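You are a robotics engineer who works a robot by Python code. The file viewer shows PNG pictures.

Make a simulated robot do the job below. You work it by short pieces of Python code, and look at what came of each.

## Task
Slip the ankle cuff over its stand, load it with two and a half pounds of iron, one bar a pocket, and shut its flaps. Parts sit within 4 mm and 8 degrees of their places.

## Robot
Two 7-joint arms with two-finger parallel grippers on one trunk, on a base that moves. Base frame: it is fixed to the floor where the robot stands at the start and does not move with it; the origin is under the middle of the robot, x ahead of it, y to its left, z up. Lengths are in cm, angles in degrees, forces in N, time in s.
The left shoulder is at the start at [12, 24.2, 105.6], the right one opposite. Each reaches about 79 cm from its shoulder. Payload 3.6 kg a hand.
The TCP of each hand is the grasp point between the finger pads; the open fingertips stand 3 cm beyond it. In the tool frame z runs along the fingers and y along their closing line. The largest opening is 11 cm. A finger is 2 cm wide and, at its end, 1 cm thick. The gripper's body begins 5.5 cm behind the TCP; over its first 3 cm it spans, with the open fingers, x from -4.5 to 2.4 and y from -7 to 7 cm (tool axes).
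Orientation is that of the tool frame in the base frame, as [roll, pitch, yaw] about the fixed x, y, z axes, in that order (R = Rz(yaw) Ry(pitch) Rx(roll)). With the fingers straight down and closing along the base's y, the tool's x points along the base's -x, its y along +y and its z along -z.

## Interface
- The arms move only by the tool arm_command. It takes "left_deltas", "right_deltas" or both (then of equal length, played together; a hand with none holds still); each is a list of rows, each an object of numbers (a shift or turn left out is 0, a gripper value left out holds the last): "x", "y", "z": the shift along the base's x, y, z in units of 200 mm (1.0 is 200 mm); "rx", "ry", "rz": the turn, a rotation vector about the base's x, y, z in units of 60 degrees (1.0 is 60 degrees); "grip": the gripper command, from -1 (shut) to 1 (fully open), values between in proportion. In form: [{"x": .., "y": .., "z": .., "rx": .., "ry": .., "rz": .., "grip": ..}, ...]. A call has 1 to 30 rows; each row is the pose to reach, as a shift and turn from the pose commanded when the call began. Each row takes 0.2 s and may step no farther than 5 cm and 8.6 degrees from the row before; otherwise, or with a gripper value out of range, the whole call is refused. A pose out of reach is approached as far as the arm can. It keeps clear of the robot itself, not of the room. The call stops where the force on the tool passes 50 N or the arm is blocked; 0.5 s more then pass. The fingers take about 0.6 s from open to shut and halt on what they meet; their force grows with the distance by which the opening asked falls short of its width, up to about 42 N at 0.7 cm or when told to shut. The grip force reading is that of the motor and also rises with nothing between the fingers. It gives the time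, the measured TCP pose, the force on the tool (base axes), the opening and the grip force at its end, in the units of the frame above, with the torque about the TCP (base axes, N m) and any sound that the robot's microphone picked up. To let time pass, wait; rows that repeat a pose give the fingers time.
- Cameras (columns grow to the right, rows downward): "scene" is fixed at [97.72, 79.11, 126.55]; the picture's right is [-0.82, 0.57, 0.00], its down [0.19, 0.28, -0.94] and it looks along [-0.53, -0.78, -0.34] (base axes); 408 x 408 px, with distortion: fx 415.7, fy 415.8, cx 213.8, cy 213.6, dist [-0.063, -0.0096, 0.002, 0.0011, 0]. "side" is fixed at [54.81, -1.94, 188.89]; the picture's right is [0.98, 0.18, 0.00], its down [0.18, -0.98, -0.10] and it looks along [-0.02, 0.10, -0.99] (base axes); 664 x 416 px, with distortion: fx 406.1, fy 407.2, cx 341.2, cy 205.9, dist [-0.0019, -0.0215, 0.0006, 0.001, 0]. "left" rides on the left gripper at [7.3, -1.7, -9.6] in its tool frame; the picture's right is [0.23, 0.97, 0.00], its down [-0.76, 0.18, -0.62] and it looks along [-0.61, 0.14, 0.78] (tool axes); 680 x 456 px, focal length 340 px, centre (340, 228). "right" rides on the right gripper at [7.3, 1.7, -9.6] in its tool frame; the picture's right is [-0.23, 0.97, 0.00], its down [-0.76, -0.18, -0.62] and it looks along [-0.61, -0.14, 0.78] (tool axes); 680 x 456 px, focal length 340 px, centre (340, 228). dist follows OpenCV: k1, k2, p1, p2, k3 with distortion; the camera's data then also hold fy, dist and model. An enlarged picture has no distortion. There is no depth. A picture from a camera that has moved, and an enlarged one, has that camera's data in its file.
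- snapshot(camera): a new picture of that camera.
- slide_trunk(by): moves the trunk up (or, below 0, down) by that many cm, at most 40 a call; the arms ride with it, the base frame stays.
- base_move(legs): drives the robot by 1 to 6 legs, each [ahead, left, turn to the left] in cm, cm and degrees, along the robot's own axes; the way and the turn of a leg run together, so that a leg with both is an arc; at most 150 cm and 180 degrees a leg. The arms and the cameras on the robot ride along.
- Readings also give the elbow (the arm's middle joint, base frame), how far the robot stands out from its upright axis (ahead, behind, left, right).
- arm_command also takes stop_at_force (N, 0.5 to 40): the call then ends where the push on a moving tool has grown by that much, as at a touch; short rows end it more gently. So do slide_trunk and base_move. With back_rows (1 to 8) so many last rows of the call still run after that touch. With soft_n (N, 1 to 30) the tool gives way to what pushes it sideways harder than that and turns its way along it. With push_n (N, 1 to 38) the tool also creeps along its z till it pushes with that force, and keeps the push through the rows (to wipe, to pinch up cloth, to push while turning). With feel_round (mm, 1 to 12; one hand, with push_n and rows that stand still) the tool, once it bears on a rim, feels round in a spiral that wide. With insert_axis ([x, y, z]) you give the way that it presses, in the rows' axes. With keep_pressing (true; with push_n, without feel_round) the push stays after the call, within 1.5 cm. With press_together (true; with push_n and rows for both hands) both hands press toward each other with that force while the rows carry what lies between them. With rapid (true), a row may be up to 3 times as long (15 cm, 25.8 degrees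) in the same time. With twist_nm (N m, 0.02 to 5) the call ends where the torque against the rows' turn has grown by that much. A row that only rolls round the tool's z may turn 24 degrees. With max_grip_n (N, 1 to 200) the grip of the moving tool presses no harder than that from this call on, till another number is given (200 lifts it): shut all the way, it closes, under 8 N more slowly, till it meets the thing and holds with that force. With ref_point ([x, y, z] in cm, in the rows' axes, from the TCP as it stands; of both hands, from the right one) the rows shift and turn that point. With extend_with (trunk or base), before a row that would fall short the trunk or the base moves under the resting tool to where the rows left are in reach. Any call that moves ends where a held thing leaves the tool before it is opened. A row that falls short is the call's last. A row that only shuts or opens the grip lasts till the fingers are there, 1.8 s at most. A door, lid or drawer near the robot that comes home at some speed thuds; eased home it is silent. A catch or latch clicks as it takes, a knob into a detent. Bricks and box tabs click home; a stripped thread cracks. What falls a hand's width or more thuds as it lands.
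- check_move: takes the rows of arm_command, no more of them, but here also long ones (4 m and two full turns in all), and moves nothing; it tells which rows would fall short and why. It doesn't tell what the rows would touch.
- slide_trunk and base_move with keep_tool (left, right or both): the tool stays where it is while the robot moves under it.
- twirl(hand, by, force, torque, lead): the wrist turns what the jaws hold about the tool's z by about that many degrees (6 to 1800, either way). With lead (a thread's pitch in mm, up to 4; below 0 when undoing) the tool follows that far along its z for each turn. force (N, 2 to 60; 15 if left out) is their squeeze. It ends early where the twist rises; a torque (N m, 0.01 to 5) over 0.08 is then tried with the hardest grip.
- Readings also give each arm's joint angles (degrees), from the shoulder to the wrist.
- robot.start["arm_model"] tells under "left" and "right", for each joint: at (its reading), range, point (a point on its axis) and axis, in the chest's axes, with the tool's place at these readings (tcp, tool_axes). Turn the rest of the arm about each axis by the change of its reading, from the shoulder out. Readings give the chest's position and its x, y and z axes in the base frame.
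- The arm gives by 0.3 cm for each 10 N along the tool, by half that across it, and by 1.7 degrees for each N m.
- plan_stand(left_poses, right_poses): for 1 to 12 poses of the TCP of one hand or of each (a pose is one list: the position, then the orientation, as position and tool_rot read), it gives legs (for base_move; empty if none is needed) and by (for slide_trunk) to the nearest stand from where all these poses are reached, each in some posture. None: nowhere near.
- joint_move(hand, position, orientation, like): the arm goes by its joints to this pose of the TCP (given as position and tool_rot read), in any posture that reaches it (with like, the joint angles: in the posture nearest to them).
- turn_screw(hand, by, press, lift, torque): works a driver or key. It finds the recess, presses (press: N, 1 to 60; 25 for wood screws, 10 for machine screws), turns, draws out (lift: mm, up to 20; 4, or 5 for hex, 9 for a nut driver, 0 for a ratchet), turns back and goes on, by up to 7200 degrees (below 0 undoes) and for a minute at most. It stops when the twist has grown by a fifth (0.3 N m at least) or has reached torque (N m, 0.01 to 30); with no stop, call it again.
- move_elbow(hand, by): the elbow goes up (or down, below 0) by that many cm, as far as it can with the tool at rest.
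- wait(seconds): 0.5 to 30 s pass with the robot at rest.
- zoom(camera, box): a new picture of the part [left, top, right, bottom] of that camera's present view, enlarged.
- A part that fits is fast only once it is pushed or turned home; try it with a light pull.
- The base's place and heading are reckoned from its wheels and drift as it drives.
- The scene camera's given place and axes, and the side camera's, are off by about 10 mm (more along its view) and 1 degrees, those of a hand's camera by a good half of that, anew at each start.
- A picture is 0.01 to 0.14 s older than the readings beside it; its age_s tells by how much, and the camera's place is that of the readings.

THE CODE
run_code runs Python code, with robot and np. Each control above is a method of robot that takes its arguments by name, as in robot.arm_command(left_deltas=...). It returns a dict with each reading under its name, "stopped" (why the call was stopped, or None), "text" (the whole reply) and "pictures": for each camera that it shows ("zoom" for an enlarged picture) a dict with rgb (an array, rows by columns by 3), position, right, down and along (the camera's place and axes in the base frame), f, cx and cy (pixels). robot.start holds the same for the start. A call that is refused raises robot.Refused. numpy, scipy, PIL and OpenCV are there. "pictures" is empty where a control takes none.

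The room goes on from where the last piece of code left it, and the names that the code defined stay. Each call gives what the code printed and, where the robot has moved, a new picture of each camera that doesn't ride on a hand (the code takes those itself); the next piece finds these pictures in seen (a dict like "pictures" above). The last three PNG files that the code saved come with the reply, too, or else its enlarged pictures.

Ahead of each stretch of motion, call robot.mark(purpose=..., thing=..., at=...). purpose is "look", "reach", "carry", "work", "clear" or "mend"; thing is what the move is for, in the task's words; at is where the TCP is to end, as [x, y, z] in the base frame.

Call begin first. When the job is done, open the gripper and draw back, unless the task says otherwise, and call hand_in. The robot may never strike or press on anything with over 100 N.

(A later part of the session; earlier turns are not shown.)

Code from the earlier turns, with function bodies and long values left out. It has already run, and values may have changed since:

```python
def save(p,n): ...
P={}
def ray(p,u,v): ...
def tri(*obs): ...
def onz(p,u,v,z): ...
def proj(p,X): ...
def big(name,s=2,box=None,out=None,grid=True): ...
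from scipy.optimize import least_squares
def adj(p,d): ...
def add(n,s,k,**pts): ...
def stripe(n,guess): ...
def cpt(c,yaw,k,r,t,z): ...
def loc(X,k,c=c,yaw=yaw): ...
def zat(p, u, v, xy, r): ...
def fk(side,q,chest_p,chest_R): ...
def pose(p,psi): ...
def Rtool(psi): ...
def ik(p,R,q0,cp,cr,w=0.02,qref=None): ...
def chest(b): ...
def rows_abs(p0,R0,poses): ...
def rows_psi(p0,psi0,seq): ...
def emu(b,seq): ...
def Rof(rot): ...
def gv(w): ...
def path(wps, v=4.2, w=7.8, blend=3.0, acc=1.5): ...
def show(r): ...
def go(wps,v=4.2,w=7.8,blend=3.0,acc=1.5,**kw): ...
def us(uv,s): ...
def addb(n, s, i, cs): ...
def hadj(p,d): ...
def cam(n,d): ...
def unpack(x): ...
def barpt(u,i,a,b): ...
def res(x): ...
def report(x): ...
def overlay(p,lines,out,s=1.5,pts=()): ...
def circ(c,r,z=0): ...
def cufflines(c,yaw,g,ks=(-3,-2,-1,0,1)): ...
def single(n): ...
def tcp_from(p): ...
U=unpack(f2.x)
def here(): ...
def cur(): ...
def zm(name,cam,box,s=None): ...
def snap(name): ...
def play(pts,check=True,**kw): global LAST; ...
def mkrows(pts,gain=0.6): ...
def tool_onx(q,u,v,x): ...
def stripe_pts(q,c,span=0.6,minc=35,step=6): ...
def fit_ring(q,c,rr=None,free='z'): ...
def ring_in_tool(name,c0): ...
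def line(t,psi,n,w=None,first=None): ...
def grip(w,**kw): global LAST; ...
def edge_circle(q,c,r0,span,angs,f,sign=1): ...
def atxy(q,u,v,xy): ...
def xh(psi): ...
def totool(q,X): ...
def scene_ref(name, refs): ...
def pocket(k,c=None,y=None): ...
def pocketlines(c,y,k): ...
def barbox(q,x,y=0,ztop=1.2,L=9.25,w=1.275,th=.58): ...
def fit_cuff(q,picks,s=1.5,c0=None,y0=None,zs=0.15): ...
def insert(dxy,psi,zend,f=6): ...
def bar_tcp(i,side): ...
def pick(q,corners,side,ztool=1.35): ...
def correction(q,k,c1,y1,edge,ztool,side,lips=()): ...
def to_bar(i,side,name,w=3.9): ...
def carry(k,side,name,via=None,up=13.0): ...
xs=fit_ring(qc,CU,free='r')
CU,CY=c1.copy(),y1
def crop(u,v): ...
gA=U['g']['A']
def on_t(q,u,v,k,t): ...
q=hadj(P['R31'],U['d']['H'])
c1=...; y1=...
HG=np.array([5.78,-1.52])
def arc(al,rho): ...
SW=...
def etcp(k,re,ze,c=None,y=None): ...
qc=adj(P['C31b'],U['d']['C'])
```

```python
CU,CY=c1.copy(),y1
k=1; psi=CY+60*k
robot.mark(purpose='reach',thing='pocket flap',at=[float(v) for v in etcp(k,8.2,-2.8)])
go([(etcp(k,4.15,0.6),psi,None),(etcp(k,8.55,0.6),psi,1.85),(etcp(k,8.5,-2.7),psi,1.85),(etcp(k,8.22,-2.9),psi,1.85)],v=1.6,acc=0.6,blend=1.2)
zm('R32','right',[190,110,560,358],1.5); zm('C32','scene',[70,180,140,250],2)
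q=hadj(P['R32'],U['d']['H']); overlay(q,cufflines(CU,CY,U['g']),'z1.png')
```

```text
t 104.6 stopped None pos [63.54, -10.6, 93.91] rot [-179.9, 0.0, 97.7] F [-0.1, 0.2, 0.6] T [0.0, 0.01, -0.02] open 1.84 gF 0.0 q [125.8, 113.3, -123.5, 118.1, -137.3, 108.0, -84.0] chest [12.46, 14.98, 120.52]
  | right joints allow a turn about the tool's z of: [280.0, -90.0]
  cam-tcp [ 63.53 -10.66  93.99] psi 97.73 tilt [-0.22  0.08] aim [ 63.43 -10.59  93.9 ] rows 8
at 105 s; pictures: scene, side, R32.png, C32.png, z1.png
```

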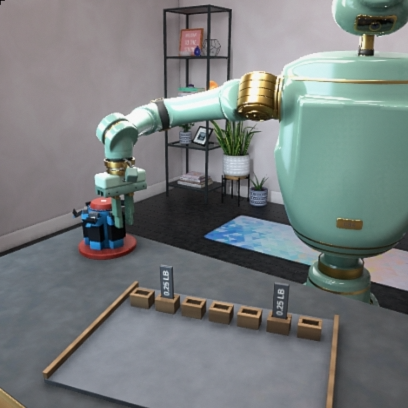

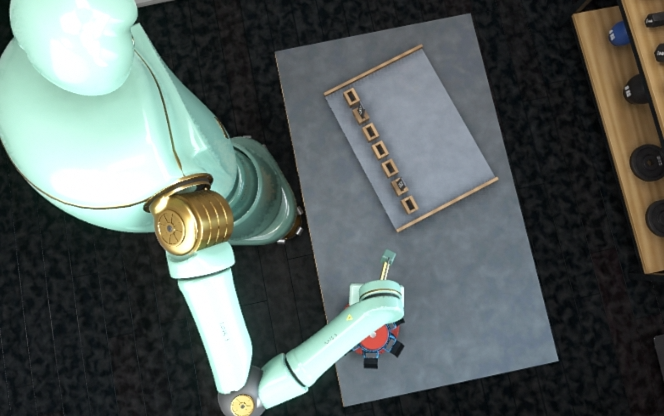

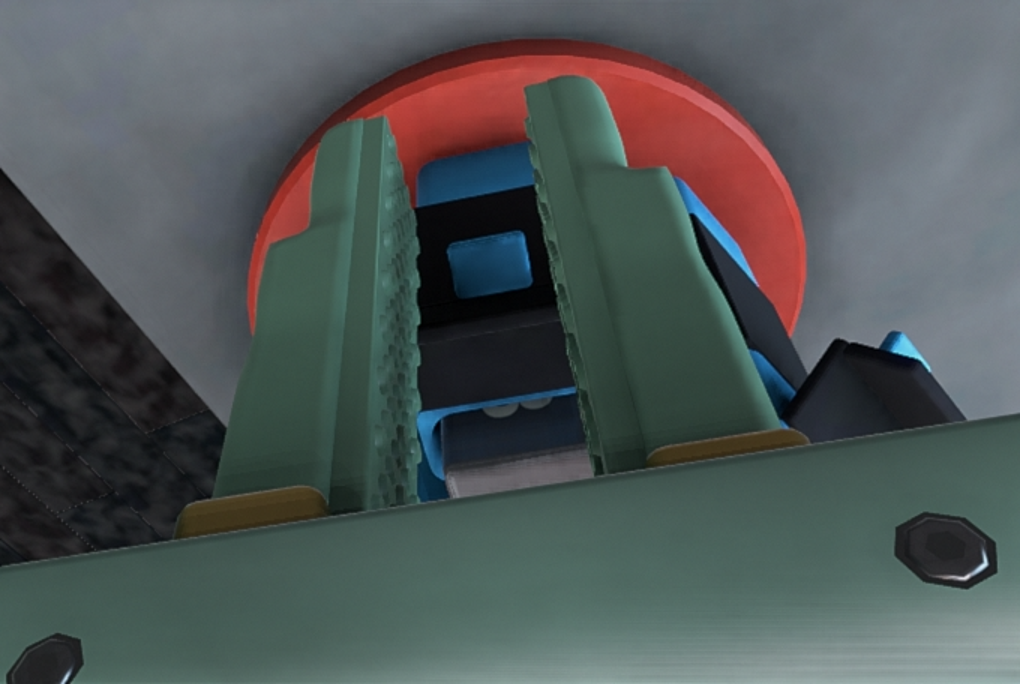

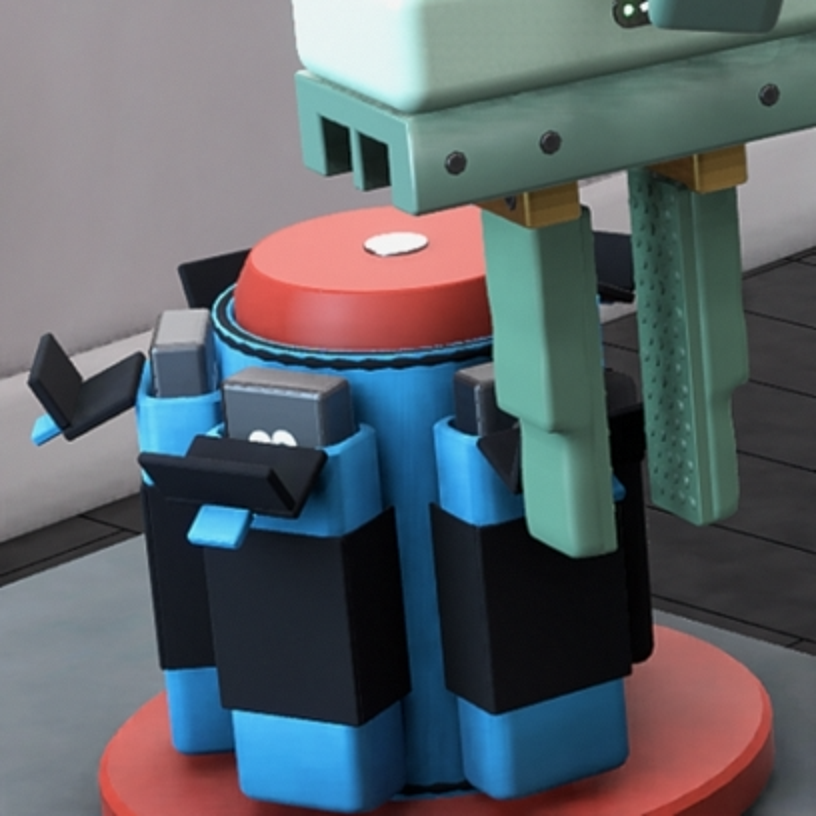

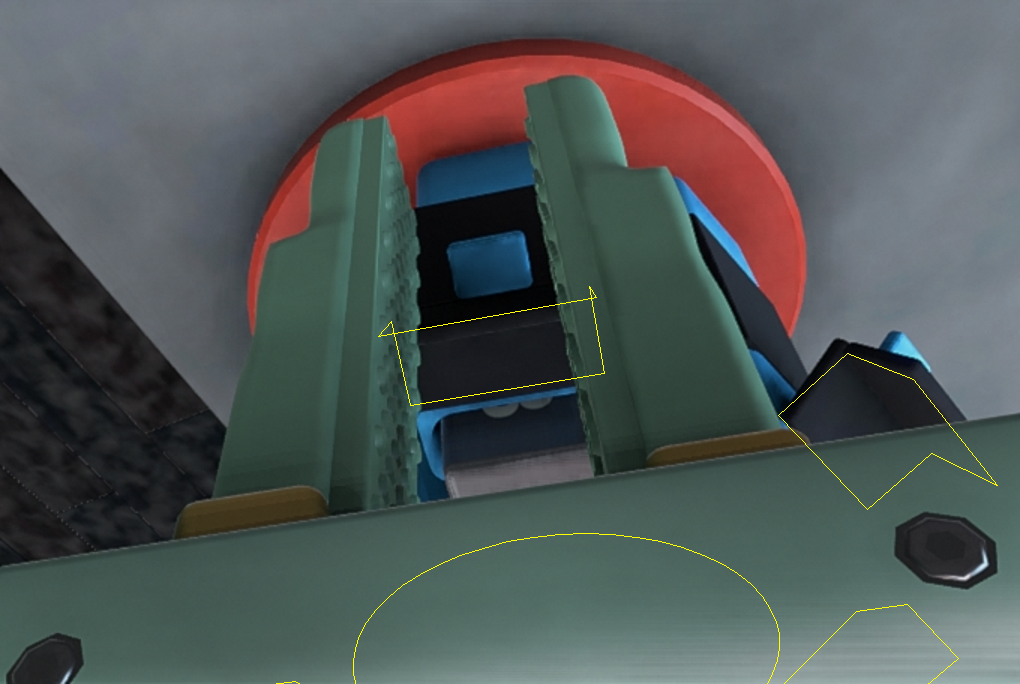

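```python
gD=U['g']['D']
for uv in [(447,246),(525,231)]: print('tab',loc(onz(q,*us(uv,1.5),CU[2]+gD[1]),1,CU,CY),'model',gD)
for uv in [(420,412),(573,387)]: print('hinge',loc(onz(q,*us(uv,1.5),CU[2]+gA[1]),1,CU,CY),'model',gA)
# scene camera tied to the cuff
refs=[(cpt(CU,CY,-1,gA[0],-gA[2],gA[1]),us((142,352),2)),(cpt(CU,CY,0,gA[0],-gA[2],gA[1]),us((196,436),2)),(cpt(CU,CY,0,gA[0],gA[2],gA[1]),us((324,451),2)),(cpt(CU,CY,1,gA[0],-gA[2],gA[1]),us((477,440),2))]
qc=scene_ref('C32',refs)
for uv,s_ in [((617,551),1),((699,526),-1)]:
    X=q['tcp']+q['R']@np.array([1,s_*0.97,2.97]); print('finger px',(proj(qc,X)[0]+.5)*2-.5,uv)
print(loc(q['tcp'],1,CU,CY))
```

```text
tab [ 7.94  0.48 -2.51] model [ 8.05 -2.51  0.58]
tab [ 7.95 -0.74 -2.51] model [ 8.05 -2.51  0.58]
hinge [ 5.59  1.44 -1.45] model [ 5.77 -1.45  1.56]
hinge [ 5.58 -1.04 -1.45] model [ 5.77 -1.45  1.56]
shift [-0.19 -0.19 -0.21] [ 0.16  0.65  0.26 -0.55  0.46 -0.21 -0.86  0.16]
finger px [608.43 550.17] (617, 551)
finger px [690.05 527.41] (699, 526)
[ 9.13 -0.09  0.17]
at 105 s; pictures: none, as the robot has not moved
```

```python
CU=CU-0.14*xh(psi)-0.13*xh(psi+90)
robot.mark(purpose='work',thing='pocket flap',at=[float(v) for v in etcp(k,4.6,0.05)])
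play([(etcp(k,re,ze),psi,None) for re,ze in SW],stop_at_force=6)
print('E now',loc(cur()[0],k,CU,CY)-[1,0,2.98])
zm('R33','right',[190,70,540,305],1.5); zm('C33','scene',[70,180,140,250],2);
```

```text
t 108.2 stopped stopped in row 16 (right hand): the force on the tool changed by as much as was asked; the commanded pose now lies on the row's line, as far along as the tool got pos [64.09, -14.03, 97.02] rot [-180.0, 0.0, 97.7] F [-0.2, -0.4, 0.9] T [-0.01, -0.03, 0.01] open 1.84 gF 0.1 q [120.8, 116.0, -112.0, 115.7, -137.1, 114.4, -94.2] chest [12.4, 15.04, 120.46]
  | right joints allow a turn about the tool's z of: [280.0, -80.0]
  | heard: click
  | stopped in row 16 (right hand): the force on the tool changed by as much as was asked; the commanded pose now lies on the row's line, as far along as the tool got
  cam-tcp [ 64.08 -14.16  97.08] psi 97.72 tilt [-0.09 -0.06] aim [ 64.09 -14.47  96.69] rows 16
E now [ 4.73 -0.03  0.28]
at 108 s; pictures: scene, side, R33.png, C33.png
```

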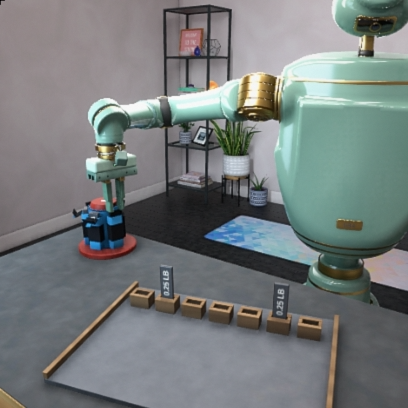

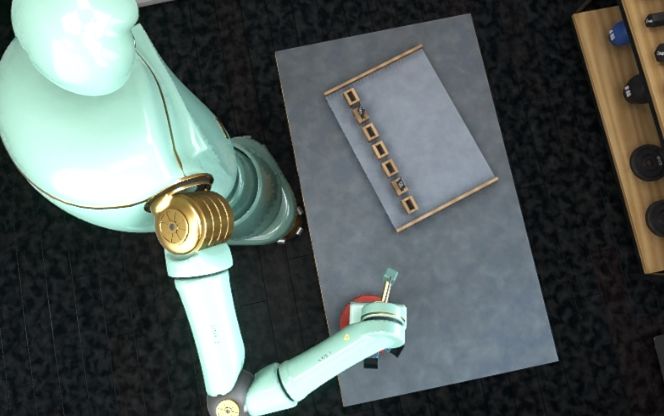

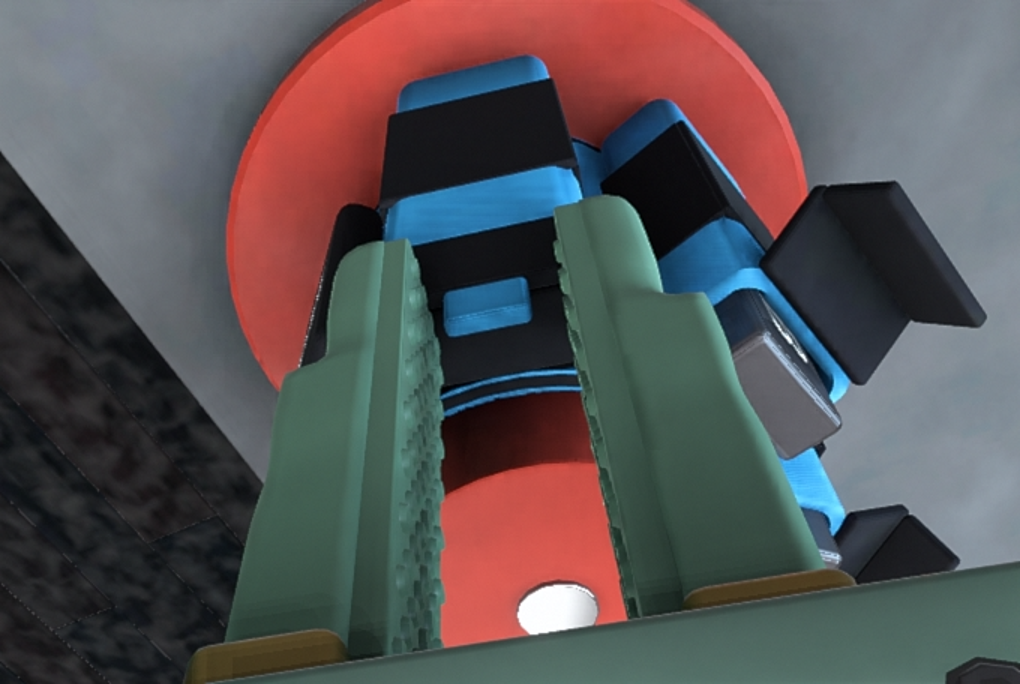

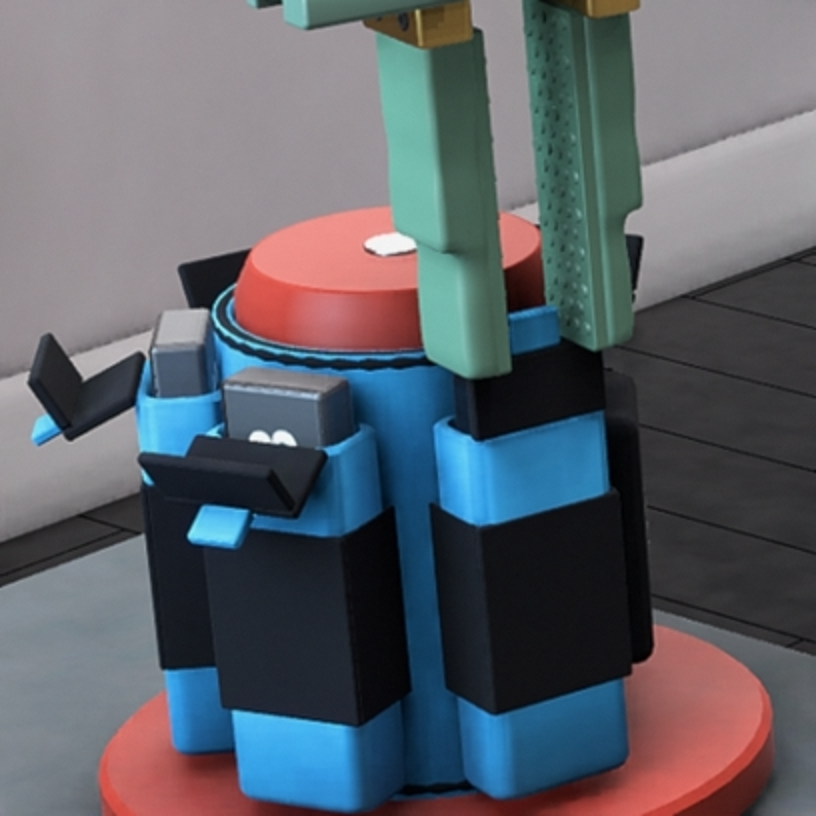

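```python
def next_flap(k,name):
    psi=CY+60*k; p,R,a=cur()
    robot.mark(purpose='reach',thing='pocket flap',at=[float(v) for v in etcp(k,8.3,-2.9)])
    go([(p+[0,0,1.7],a),(etcp(k+0.5,7.2,2.0),psi+30),(etcp(k,8.65,1.0),psi),(etcp(k,8.6,-2.6),psi),(etcp(k,8.35,-2.9),psi)],v=2.6,w=8.2,acc=0.7,blend=1.0)
    zm(name,'right',[190,110,560,358],1.5); zm('C'+name[1:],'scene',[62,176,142,256],2)
    q=hadj(P[name],U['d']['H']); overlay(q,cufflines(CU,CY,U['g']),'z1.png'); return q,psi
k=0; q,psi=next_flap(k,'R34')
```

```text
t 111.0 stopped None pos [72.19, -13.85, 93.71] rot [179.9, 0.0, 38.0] F [-0.4, -0.3, 0.5] T [0.02, 0.0, 0.0] open 1.84 gF 0.1 q [132.3, 103.4, -129.9, 95.1, -130.0, 102.2, -35.0] chest [12.42, 15.04, 120.44]
  | right joints allow a turn about the tool's z of: [230.0, -140.0]
  cam-tcp [ 72.14 -13.78  93.72] psi 38.14 tilt [0.1  0.01] aim [ 72.22 -14.11  93.9 ] rows 12
at 111 s; pictures: scene, side, R34.png, C34.png, z1.png
```

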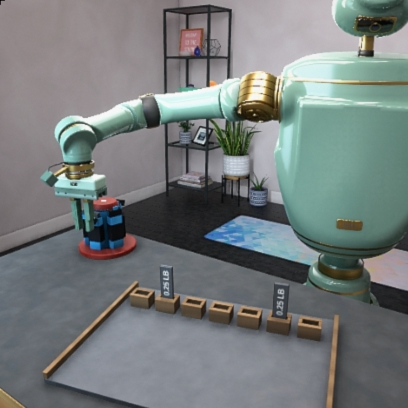

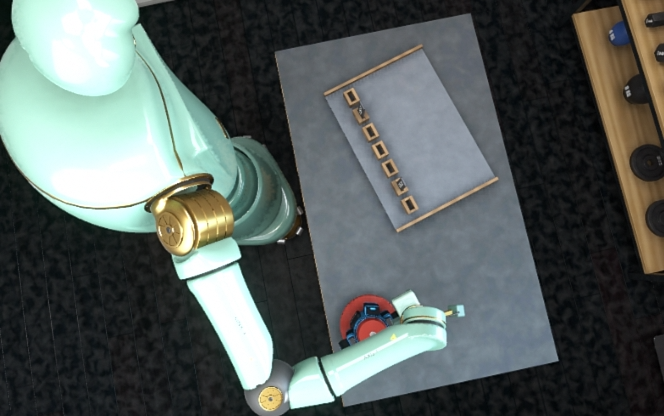

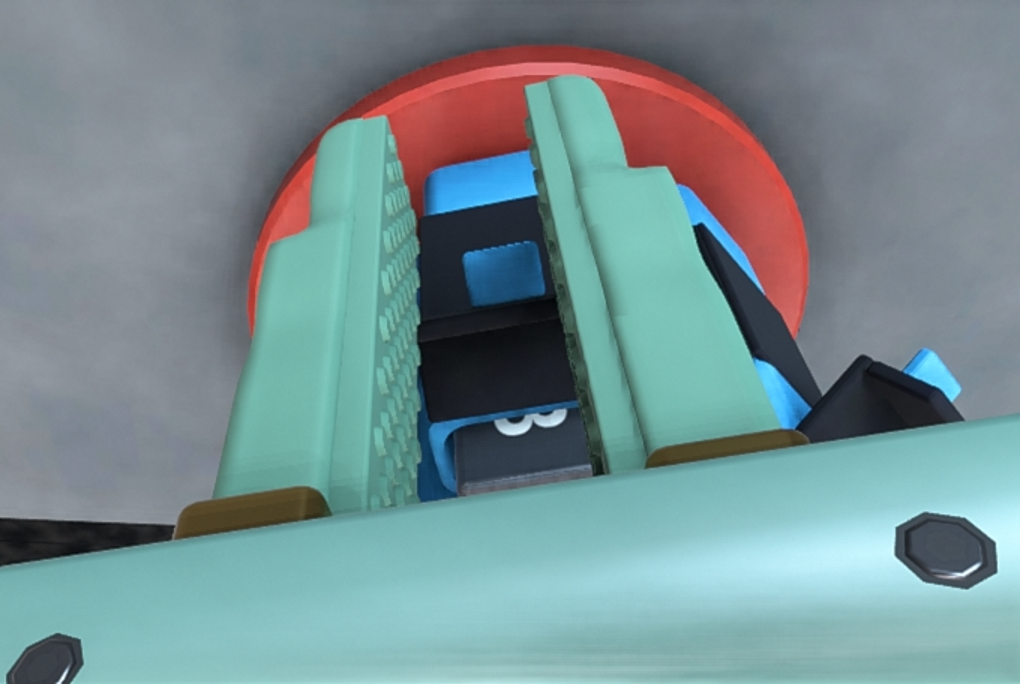

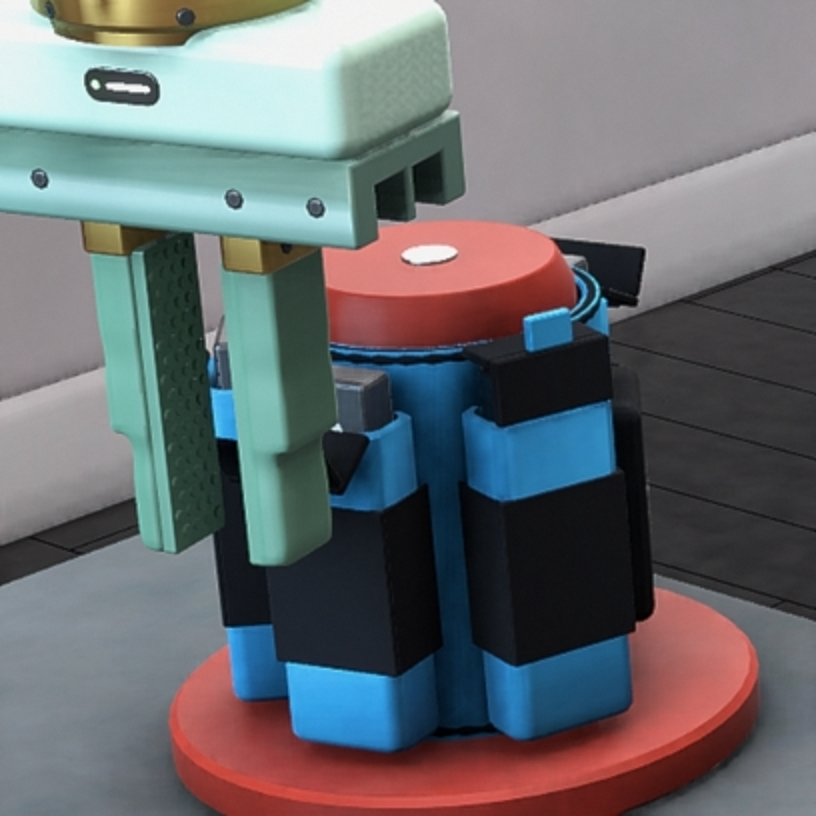

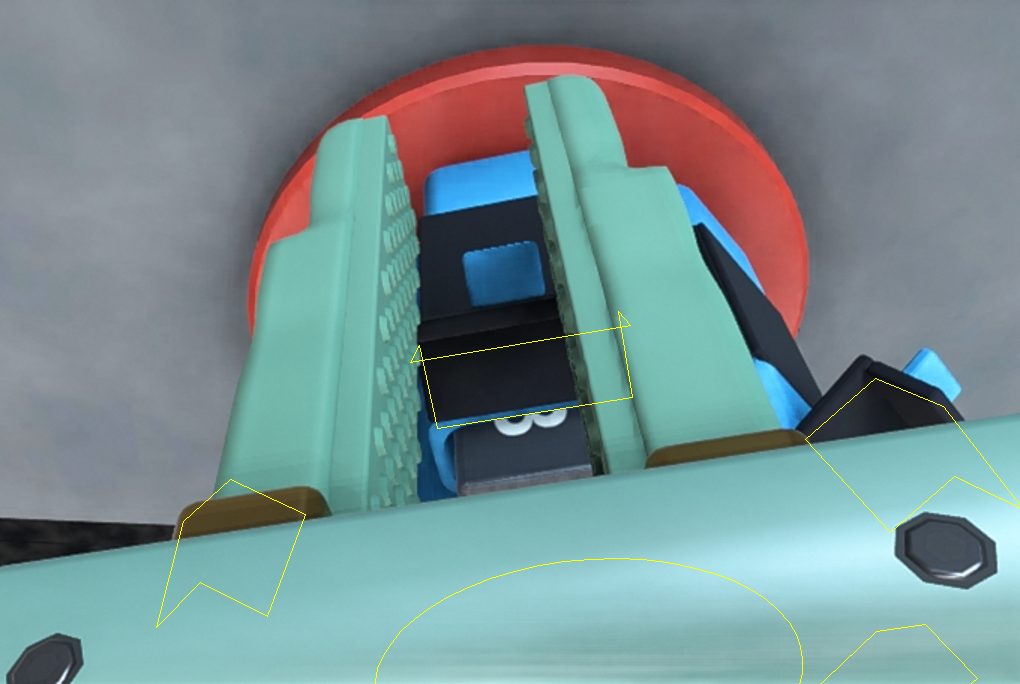

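```python
CREF=[('C32',-1,-1,(142,352)),('C32',0,-1,(196,436)),('C32',0,1,(324,451)),('C32',1,-1,(477,440))]
def relfit(q,k,cname,hinge,tab,fing,tabz=-2.51,tabr=True):
    def r(x):
        c=CU+x[:3]; e=np.r_[x[3:6],0,0,0]; o=[]
        for uv in hinge: o.append((loc(onz(q,*us(uv,1.5),c[2]+gA[1]),k,c,CY)[0]-5.73)/.04)
        T=np.array([loc(onz(q,*us(uv,1.5),c[2]+tabz),k,c,CY) for uv in tab]); o.append(T[:,1].mean()/.03)
        if tabr: o.append((T[:,0].mean()-8.07)/.05)
        for n,kk,s_,uv in CREF: o+=list(proj(adj(adj(P[n],U['d']['C']),e),cpt(c,CY,kk,gA[0],s_*gA[2],gA[1]))[0]-us(uv,2))
        for (a,b),uv in fing: o+=list(proj(adj(adj(P[cname],U['d']['C']),e),q['tcp']+q['R']@np.array([a,b,2.97]))[0]-us(uv,2))
        return np.r_[o,x[:3]/.25,x[3:]/.4]
    f=least_squares(r,np.zeros(6)); print(f.x,f.fun.round(1)); c=CU+f.x[:3]; print('E',loc(q['tcp'],k,c,CY)-[1,0,2.98]); return c
CUn=relfit(q,0,'C34',[(432,422),(577,400)],[(463,251),(538,240)],[((1,.97),(177,553)),((1,-.97),(251,563))],tabz=-2.85,tabr=False)
```

```text
[ 0.07  0.13 -0.04  0.02 -0.21 -0.27] [ 0.5 -0.1 -0.2  0.   0.7  0.1 -0.5  0.4 -0.1 -0.9  0.3  0.6 -0.1 -0.2 -0.3  0.3  0.5 -0.2  0.  -0.5 -0.7]
E [ 8.34  0.25 -3.04]
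at 111 s; pictures: none, as the robot has not moved
```

```python
def sweep(k,name):
    psi=CY+60*k
    robot.mark(purpose='work',thing='pocket flap',at=[float(v) for v in etcp(k,4.7,0.2)])
    play([(etcp(k,re,ze),psi,None) for re,ze in SW],stop_at_force=6)
    print('E now',loc(cur()[0],k,CU,CY)-[1,0,2.98])
    zm(name,'right',[190,70,540,305],1.5); zm('C'+name[1:],'scene',[62,176,142,256],2)
CU=CUn; sweep(0,'R35')
```

```text
t 114.8 stopped stopped in row 16 (right hand): the force on the tool changed by as much as was asked; the commanded pose now lies on the row's line, as far along as the tool got pos [69.42, -16.22, 97.1] rot [179.9, -0.1, 38.0] F [-0.6, 0.6, 2.3] T [0.02, 0.01, 0.0] open 1.84 gF 0.4 q [125.0, 109.9, -116.2, 101.0, -135.3, 111.7, -41.3] chest [12.31, 15.02, 120.71]
  | right joints allow a turn about the tool's z of: [230.0, -140.0]
  | heard: click
  | stopped in row 16 (right hand): the force on the tool changed by as much as was asked; the commanded pose now lies on the row's line, as far along as the tool got
  cam-tcp [ 69.36 -16.35  97.  ] psi 38.06 tilt [0.07 0.04] aim [ 69.18 -16.38  96.65] rows 16
E now [ 4.58 -0.08  0.24]
at 115 s; pictures: scene, side, R35.png, C35.png
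```

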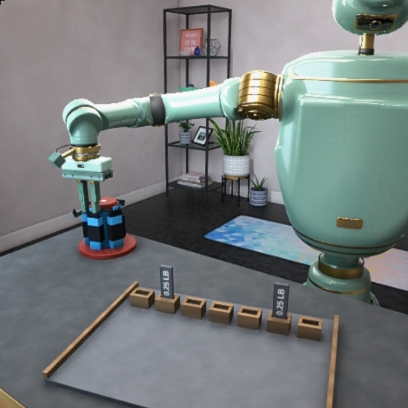

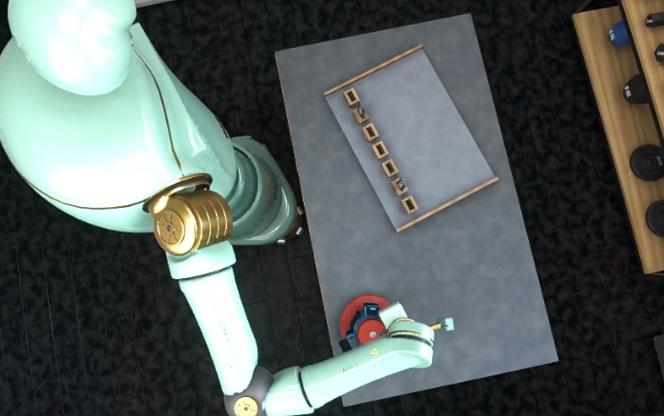

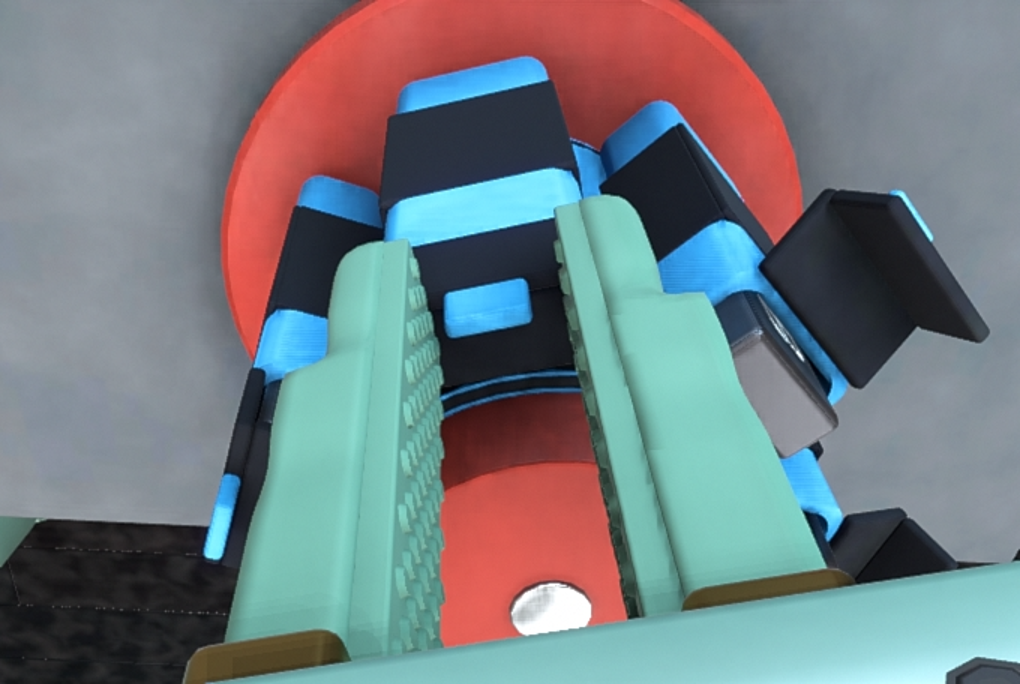

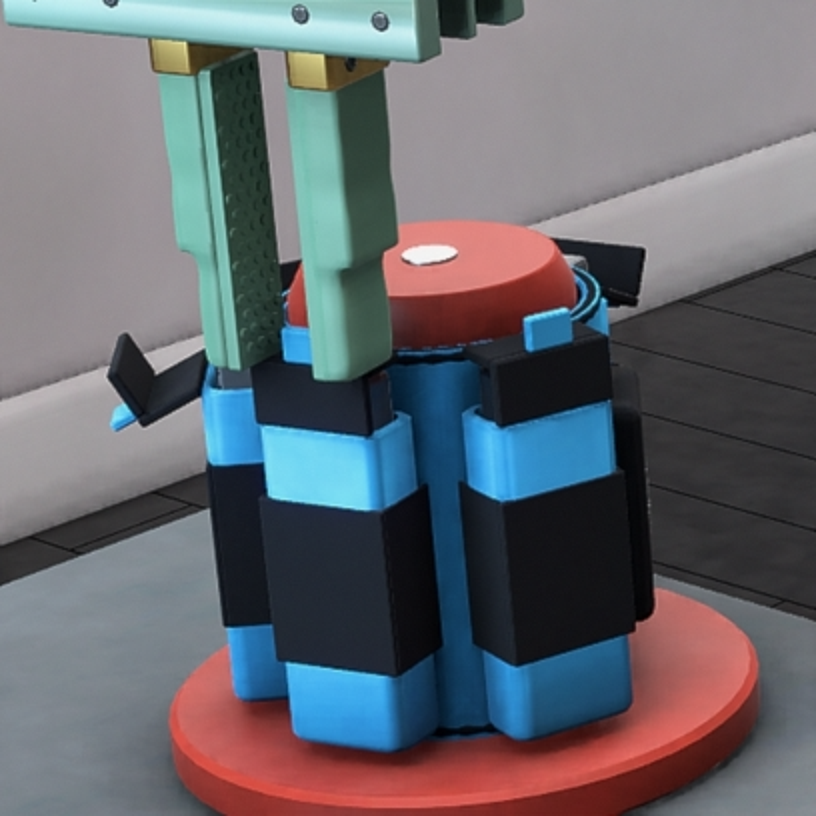

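```python
k=-1; q,psi=next_flap(k,'R36')
```

```text
t 117.7 stopped None pos [73.6, -23.39, 93.85] rot [179.9, 0.0, -22.5] F [-0.3, -0.4, -0.2] T [-0.02, -0.01, 0.0] open 1.84 gF 0.0 q [134.4, 107.7, -126.9, 80.2, -133.7, 105.5, 5.5] chest [12.27, 14.93, 120.82]
  | right joints allow a turn about the tool's z of: [180.0, -180.0]
  cam-tcp [ 73.59 -23.21  93.81] psi -22.44 tilt [-0.09 -0.05] aim [ 73.56 -23.23  93.86] rows 12
at 118 s; pictures: scene, side, R36.png, C36.png, z1.png
```

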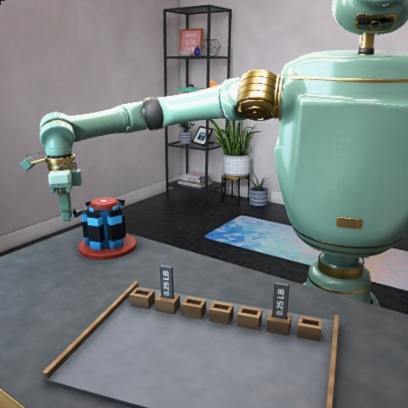

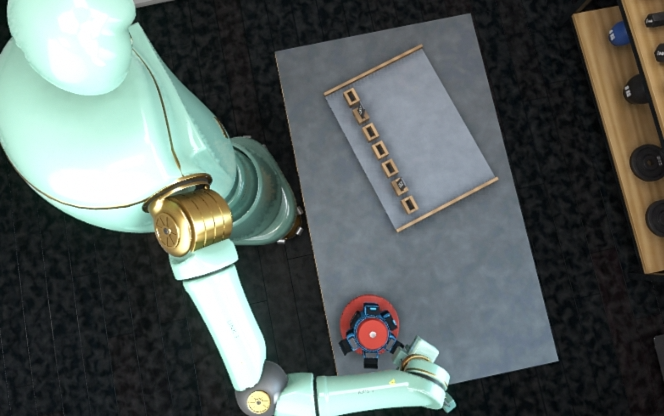

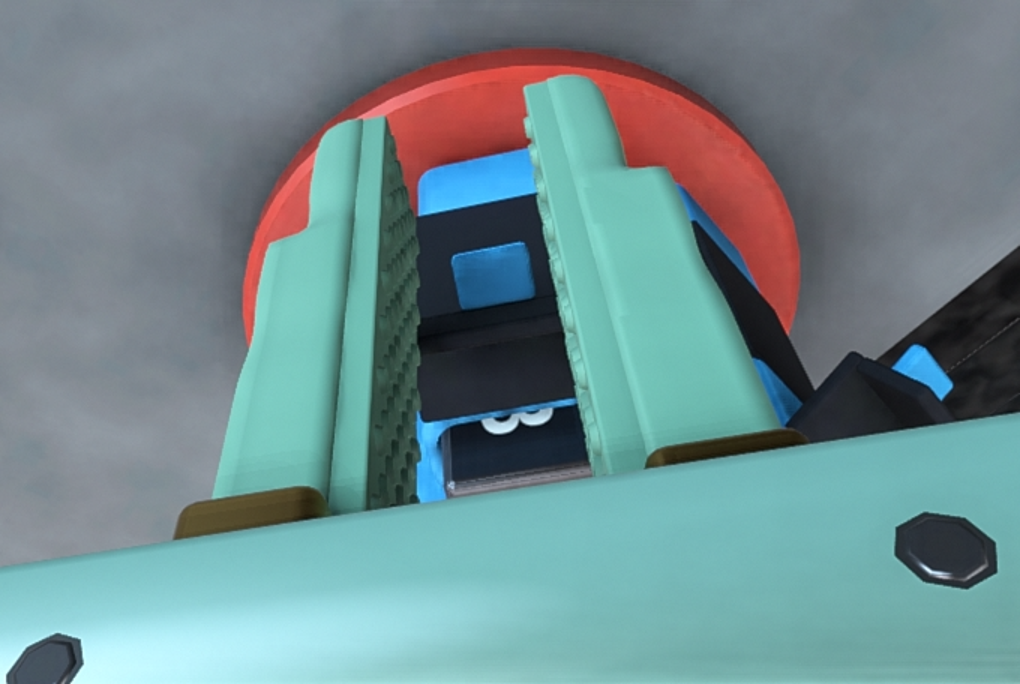

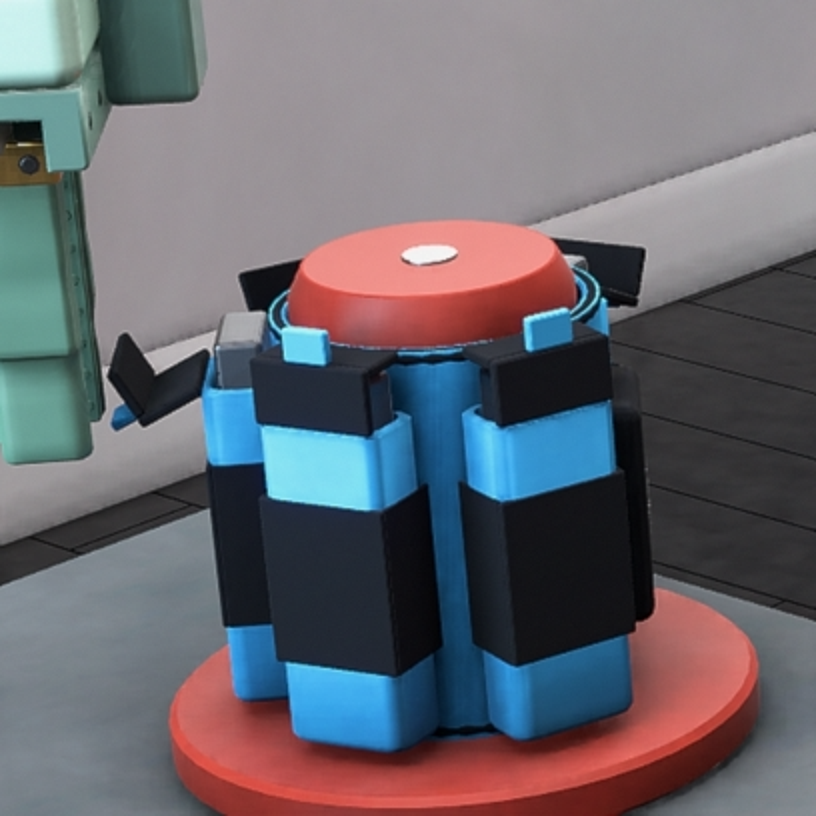

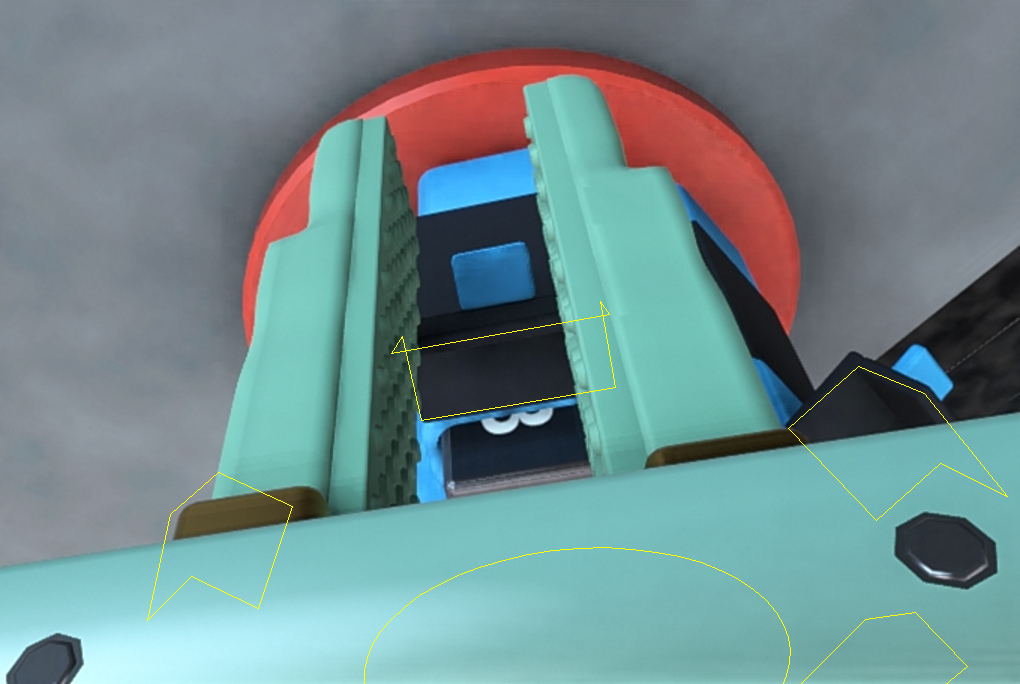

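```python
CUn=relfit(q,-1,'C36',[(424,423),(575,398)],[(452,255),(525,241)],[((-1,-.97),(92,455)),((-1,.97),(104,415))])
assert np.linalg.norm(CUn-CU)<0.25
CU=CUn; sweep(-1,'R37')
```

```text
[-0.04 -0.01  0.01 -0.04 -0.28 -0.28] [ 0.  -0.2  0.1  0.9 -0.1  0.7  0.1 -0.4  0.3 -0.1 -0.9  0.3  1.3 -3.7 -0.6  3.3 -0.2 -0.1  0.  -0.1 -0.7 -0.7]
E [ 8.4   0.06 -2.96]
t 121.3 stopped stopped in row 16 (right hand): the force on the tool changed by as much as was asked; the commanded pose now lies on the row's line, as far along as the tool got pos [70.35, -21.97, 96.95] rot [179.9, 0.0, -22.5] F [-0.8, -1.0, 1.6] T [0.01, 0.02, 0.0] open 1.84 gF 0.0 q [126.8, 112.6, -114.5, 92.4, -138.7, 114.4, 6.6] chest [12.25, 14.93, 120.82]
  | right joints allow a turn about the tool's z of: [180.0, -190.0]
  | heard: click
  | stopped in row 16 (right hand): the force on the tool changed by as much as was asked; the commanded pose now lies on the row's line, as far along as the tool got
  cam-tcp [ 70.32 -21.96  96.92] psi -22.47 tilt [-0.05 -0.1 ] aim [ 69.88 -21.77  96.66] rows 16
E now [ 4.9  -0.02  0.15]
at 121 s; pictures: scene, side, R37.png, C37.png
```

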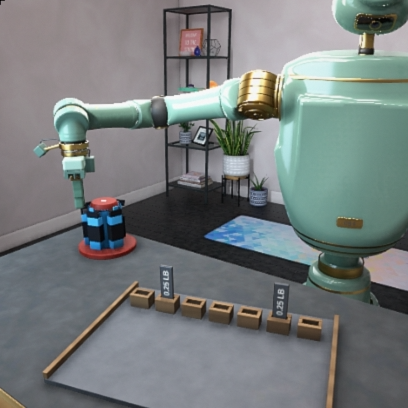

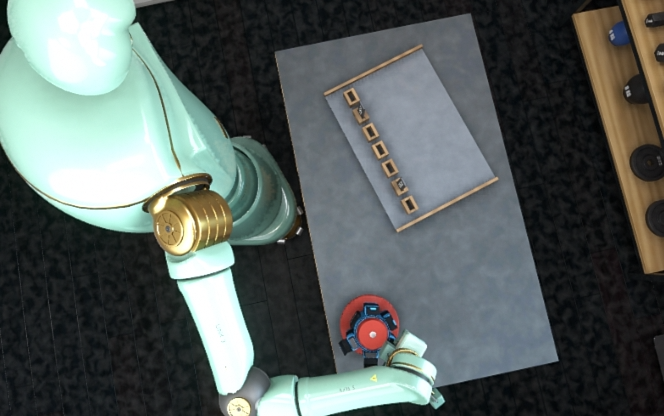

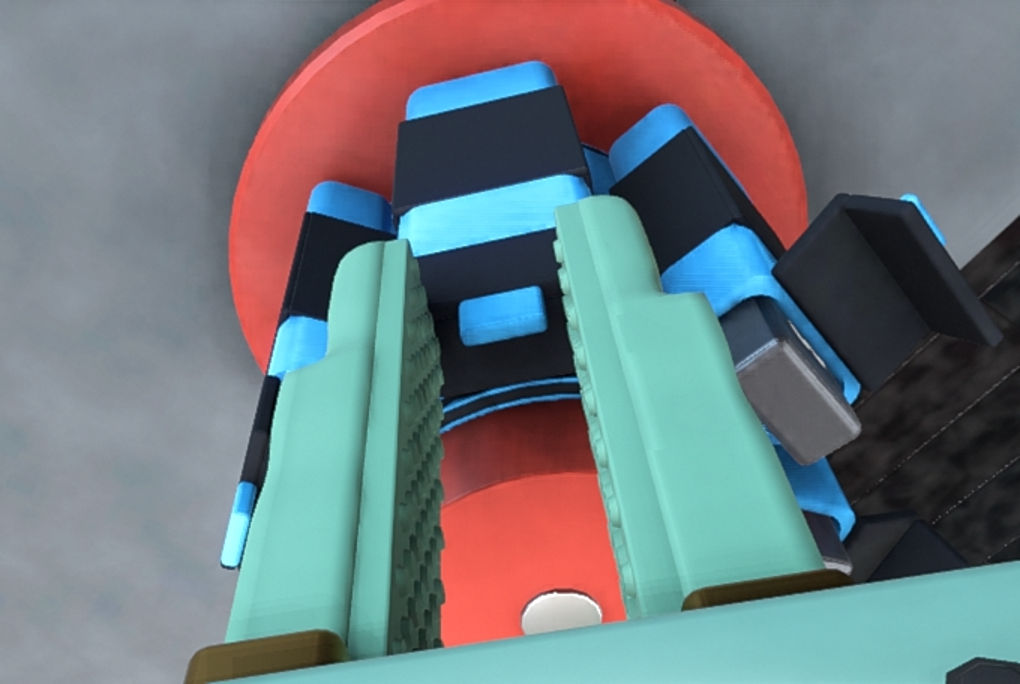

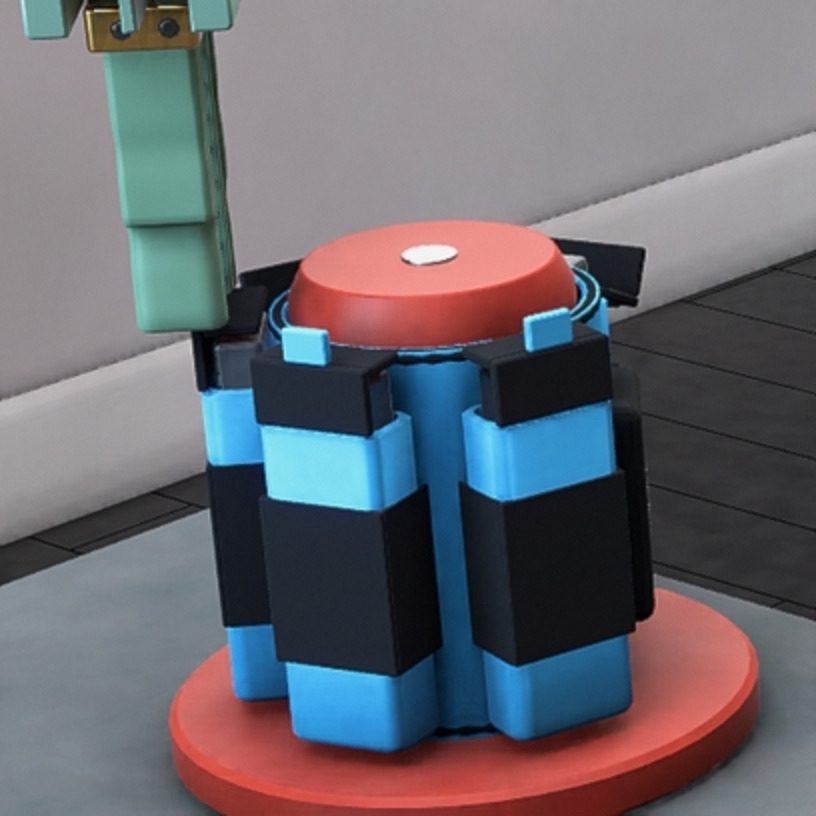

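```python
k=-2; q,psi=next_flap(k,'R38')
```

```text
t 124.1 stopped None pos [66.23, -29.15, 93.94] rot [-179.8, 0.1, -81.8] F [-0.7, 0.0, 0.5] T [-0.03, -0.02, 0.0] open 1.84 gF 0.0 q [125.4, 123.2, -113.2, 90.6, -140.9, 110.9, 56.2] chest [12.24, 14.82, 121.41]
  | right joints allow a turn about the tool's z of: [130.0, -240.0]
  cam-tcp [ 66.34 -29.03  93.89] psi -81.85 tilt [0.12 0.24] aim [ 66.14 -28.98  93.87] rows 12
at 124 s; pictures: scene, side, R38.png, C38.png, z1.png
```

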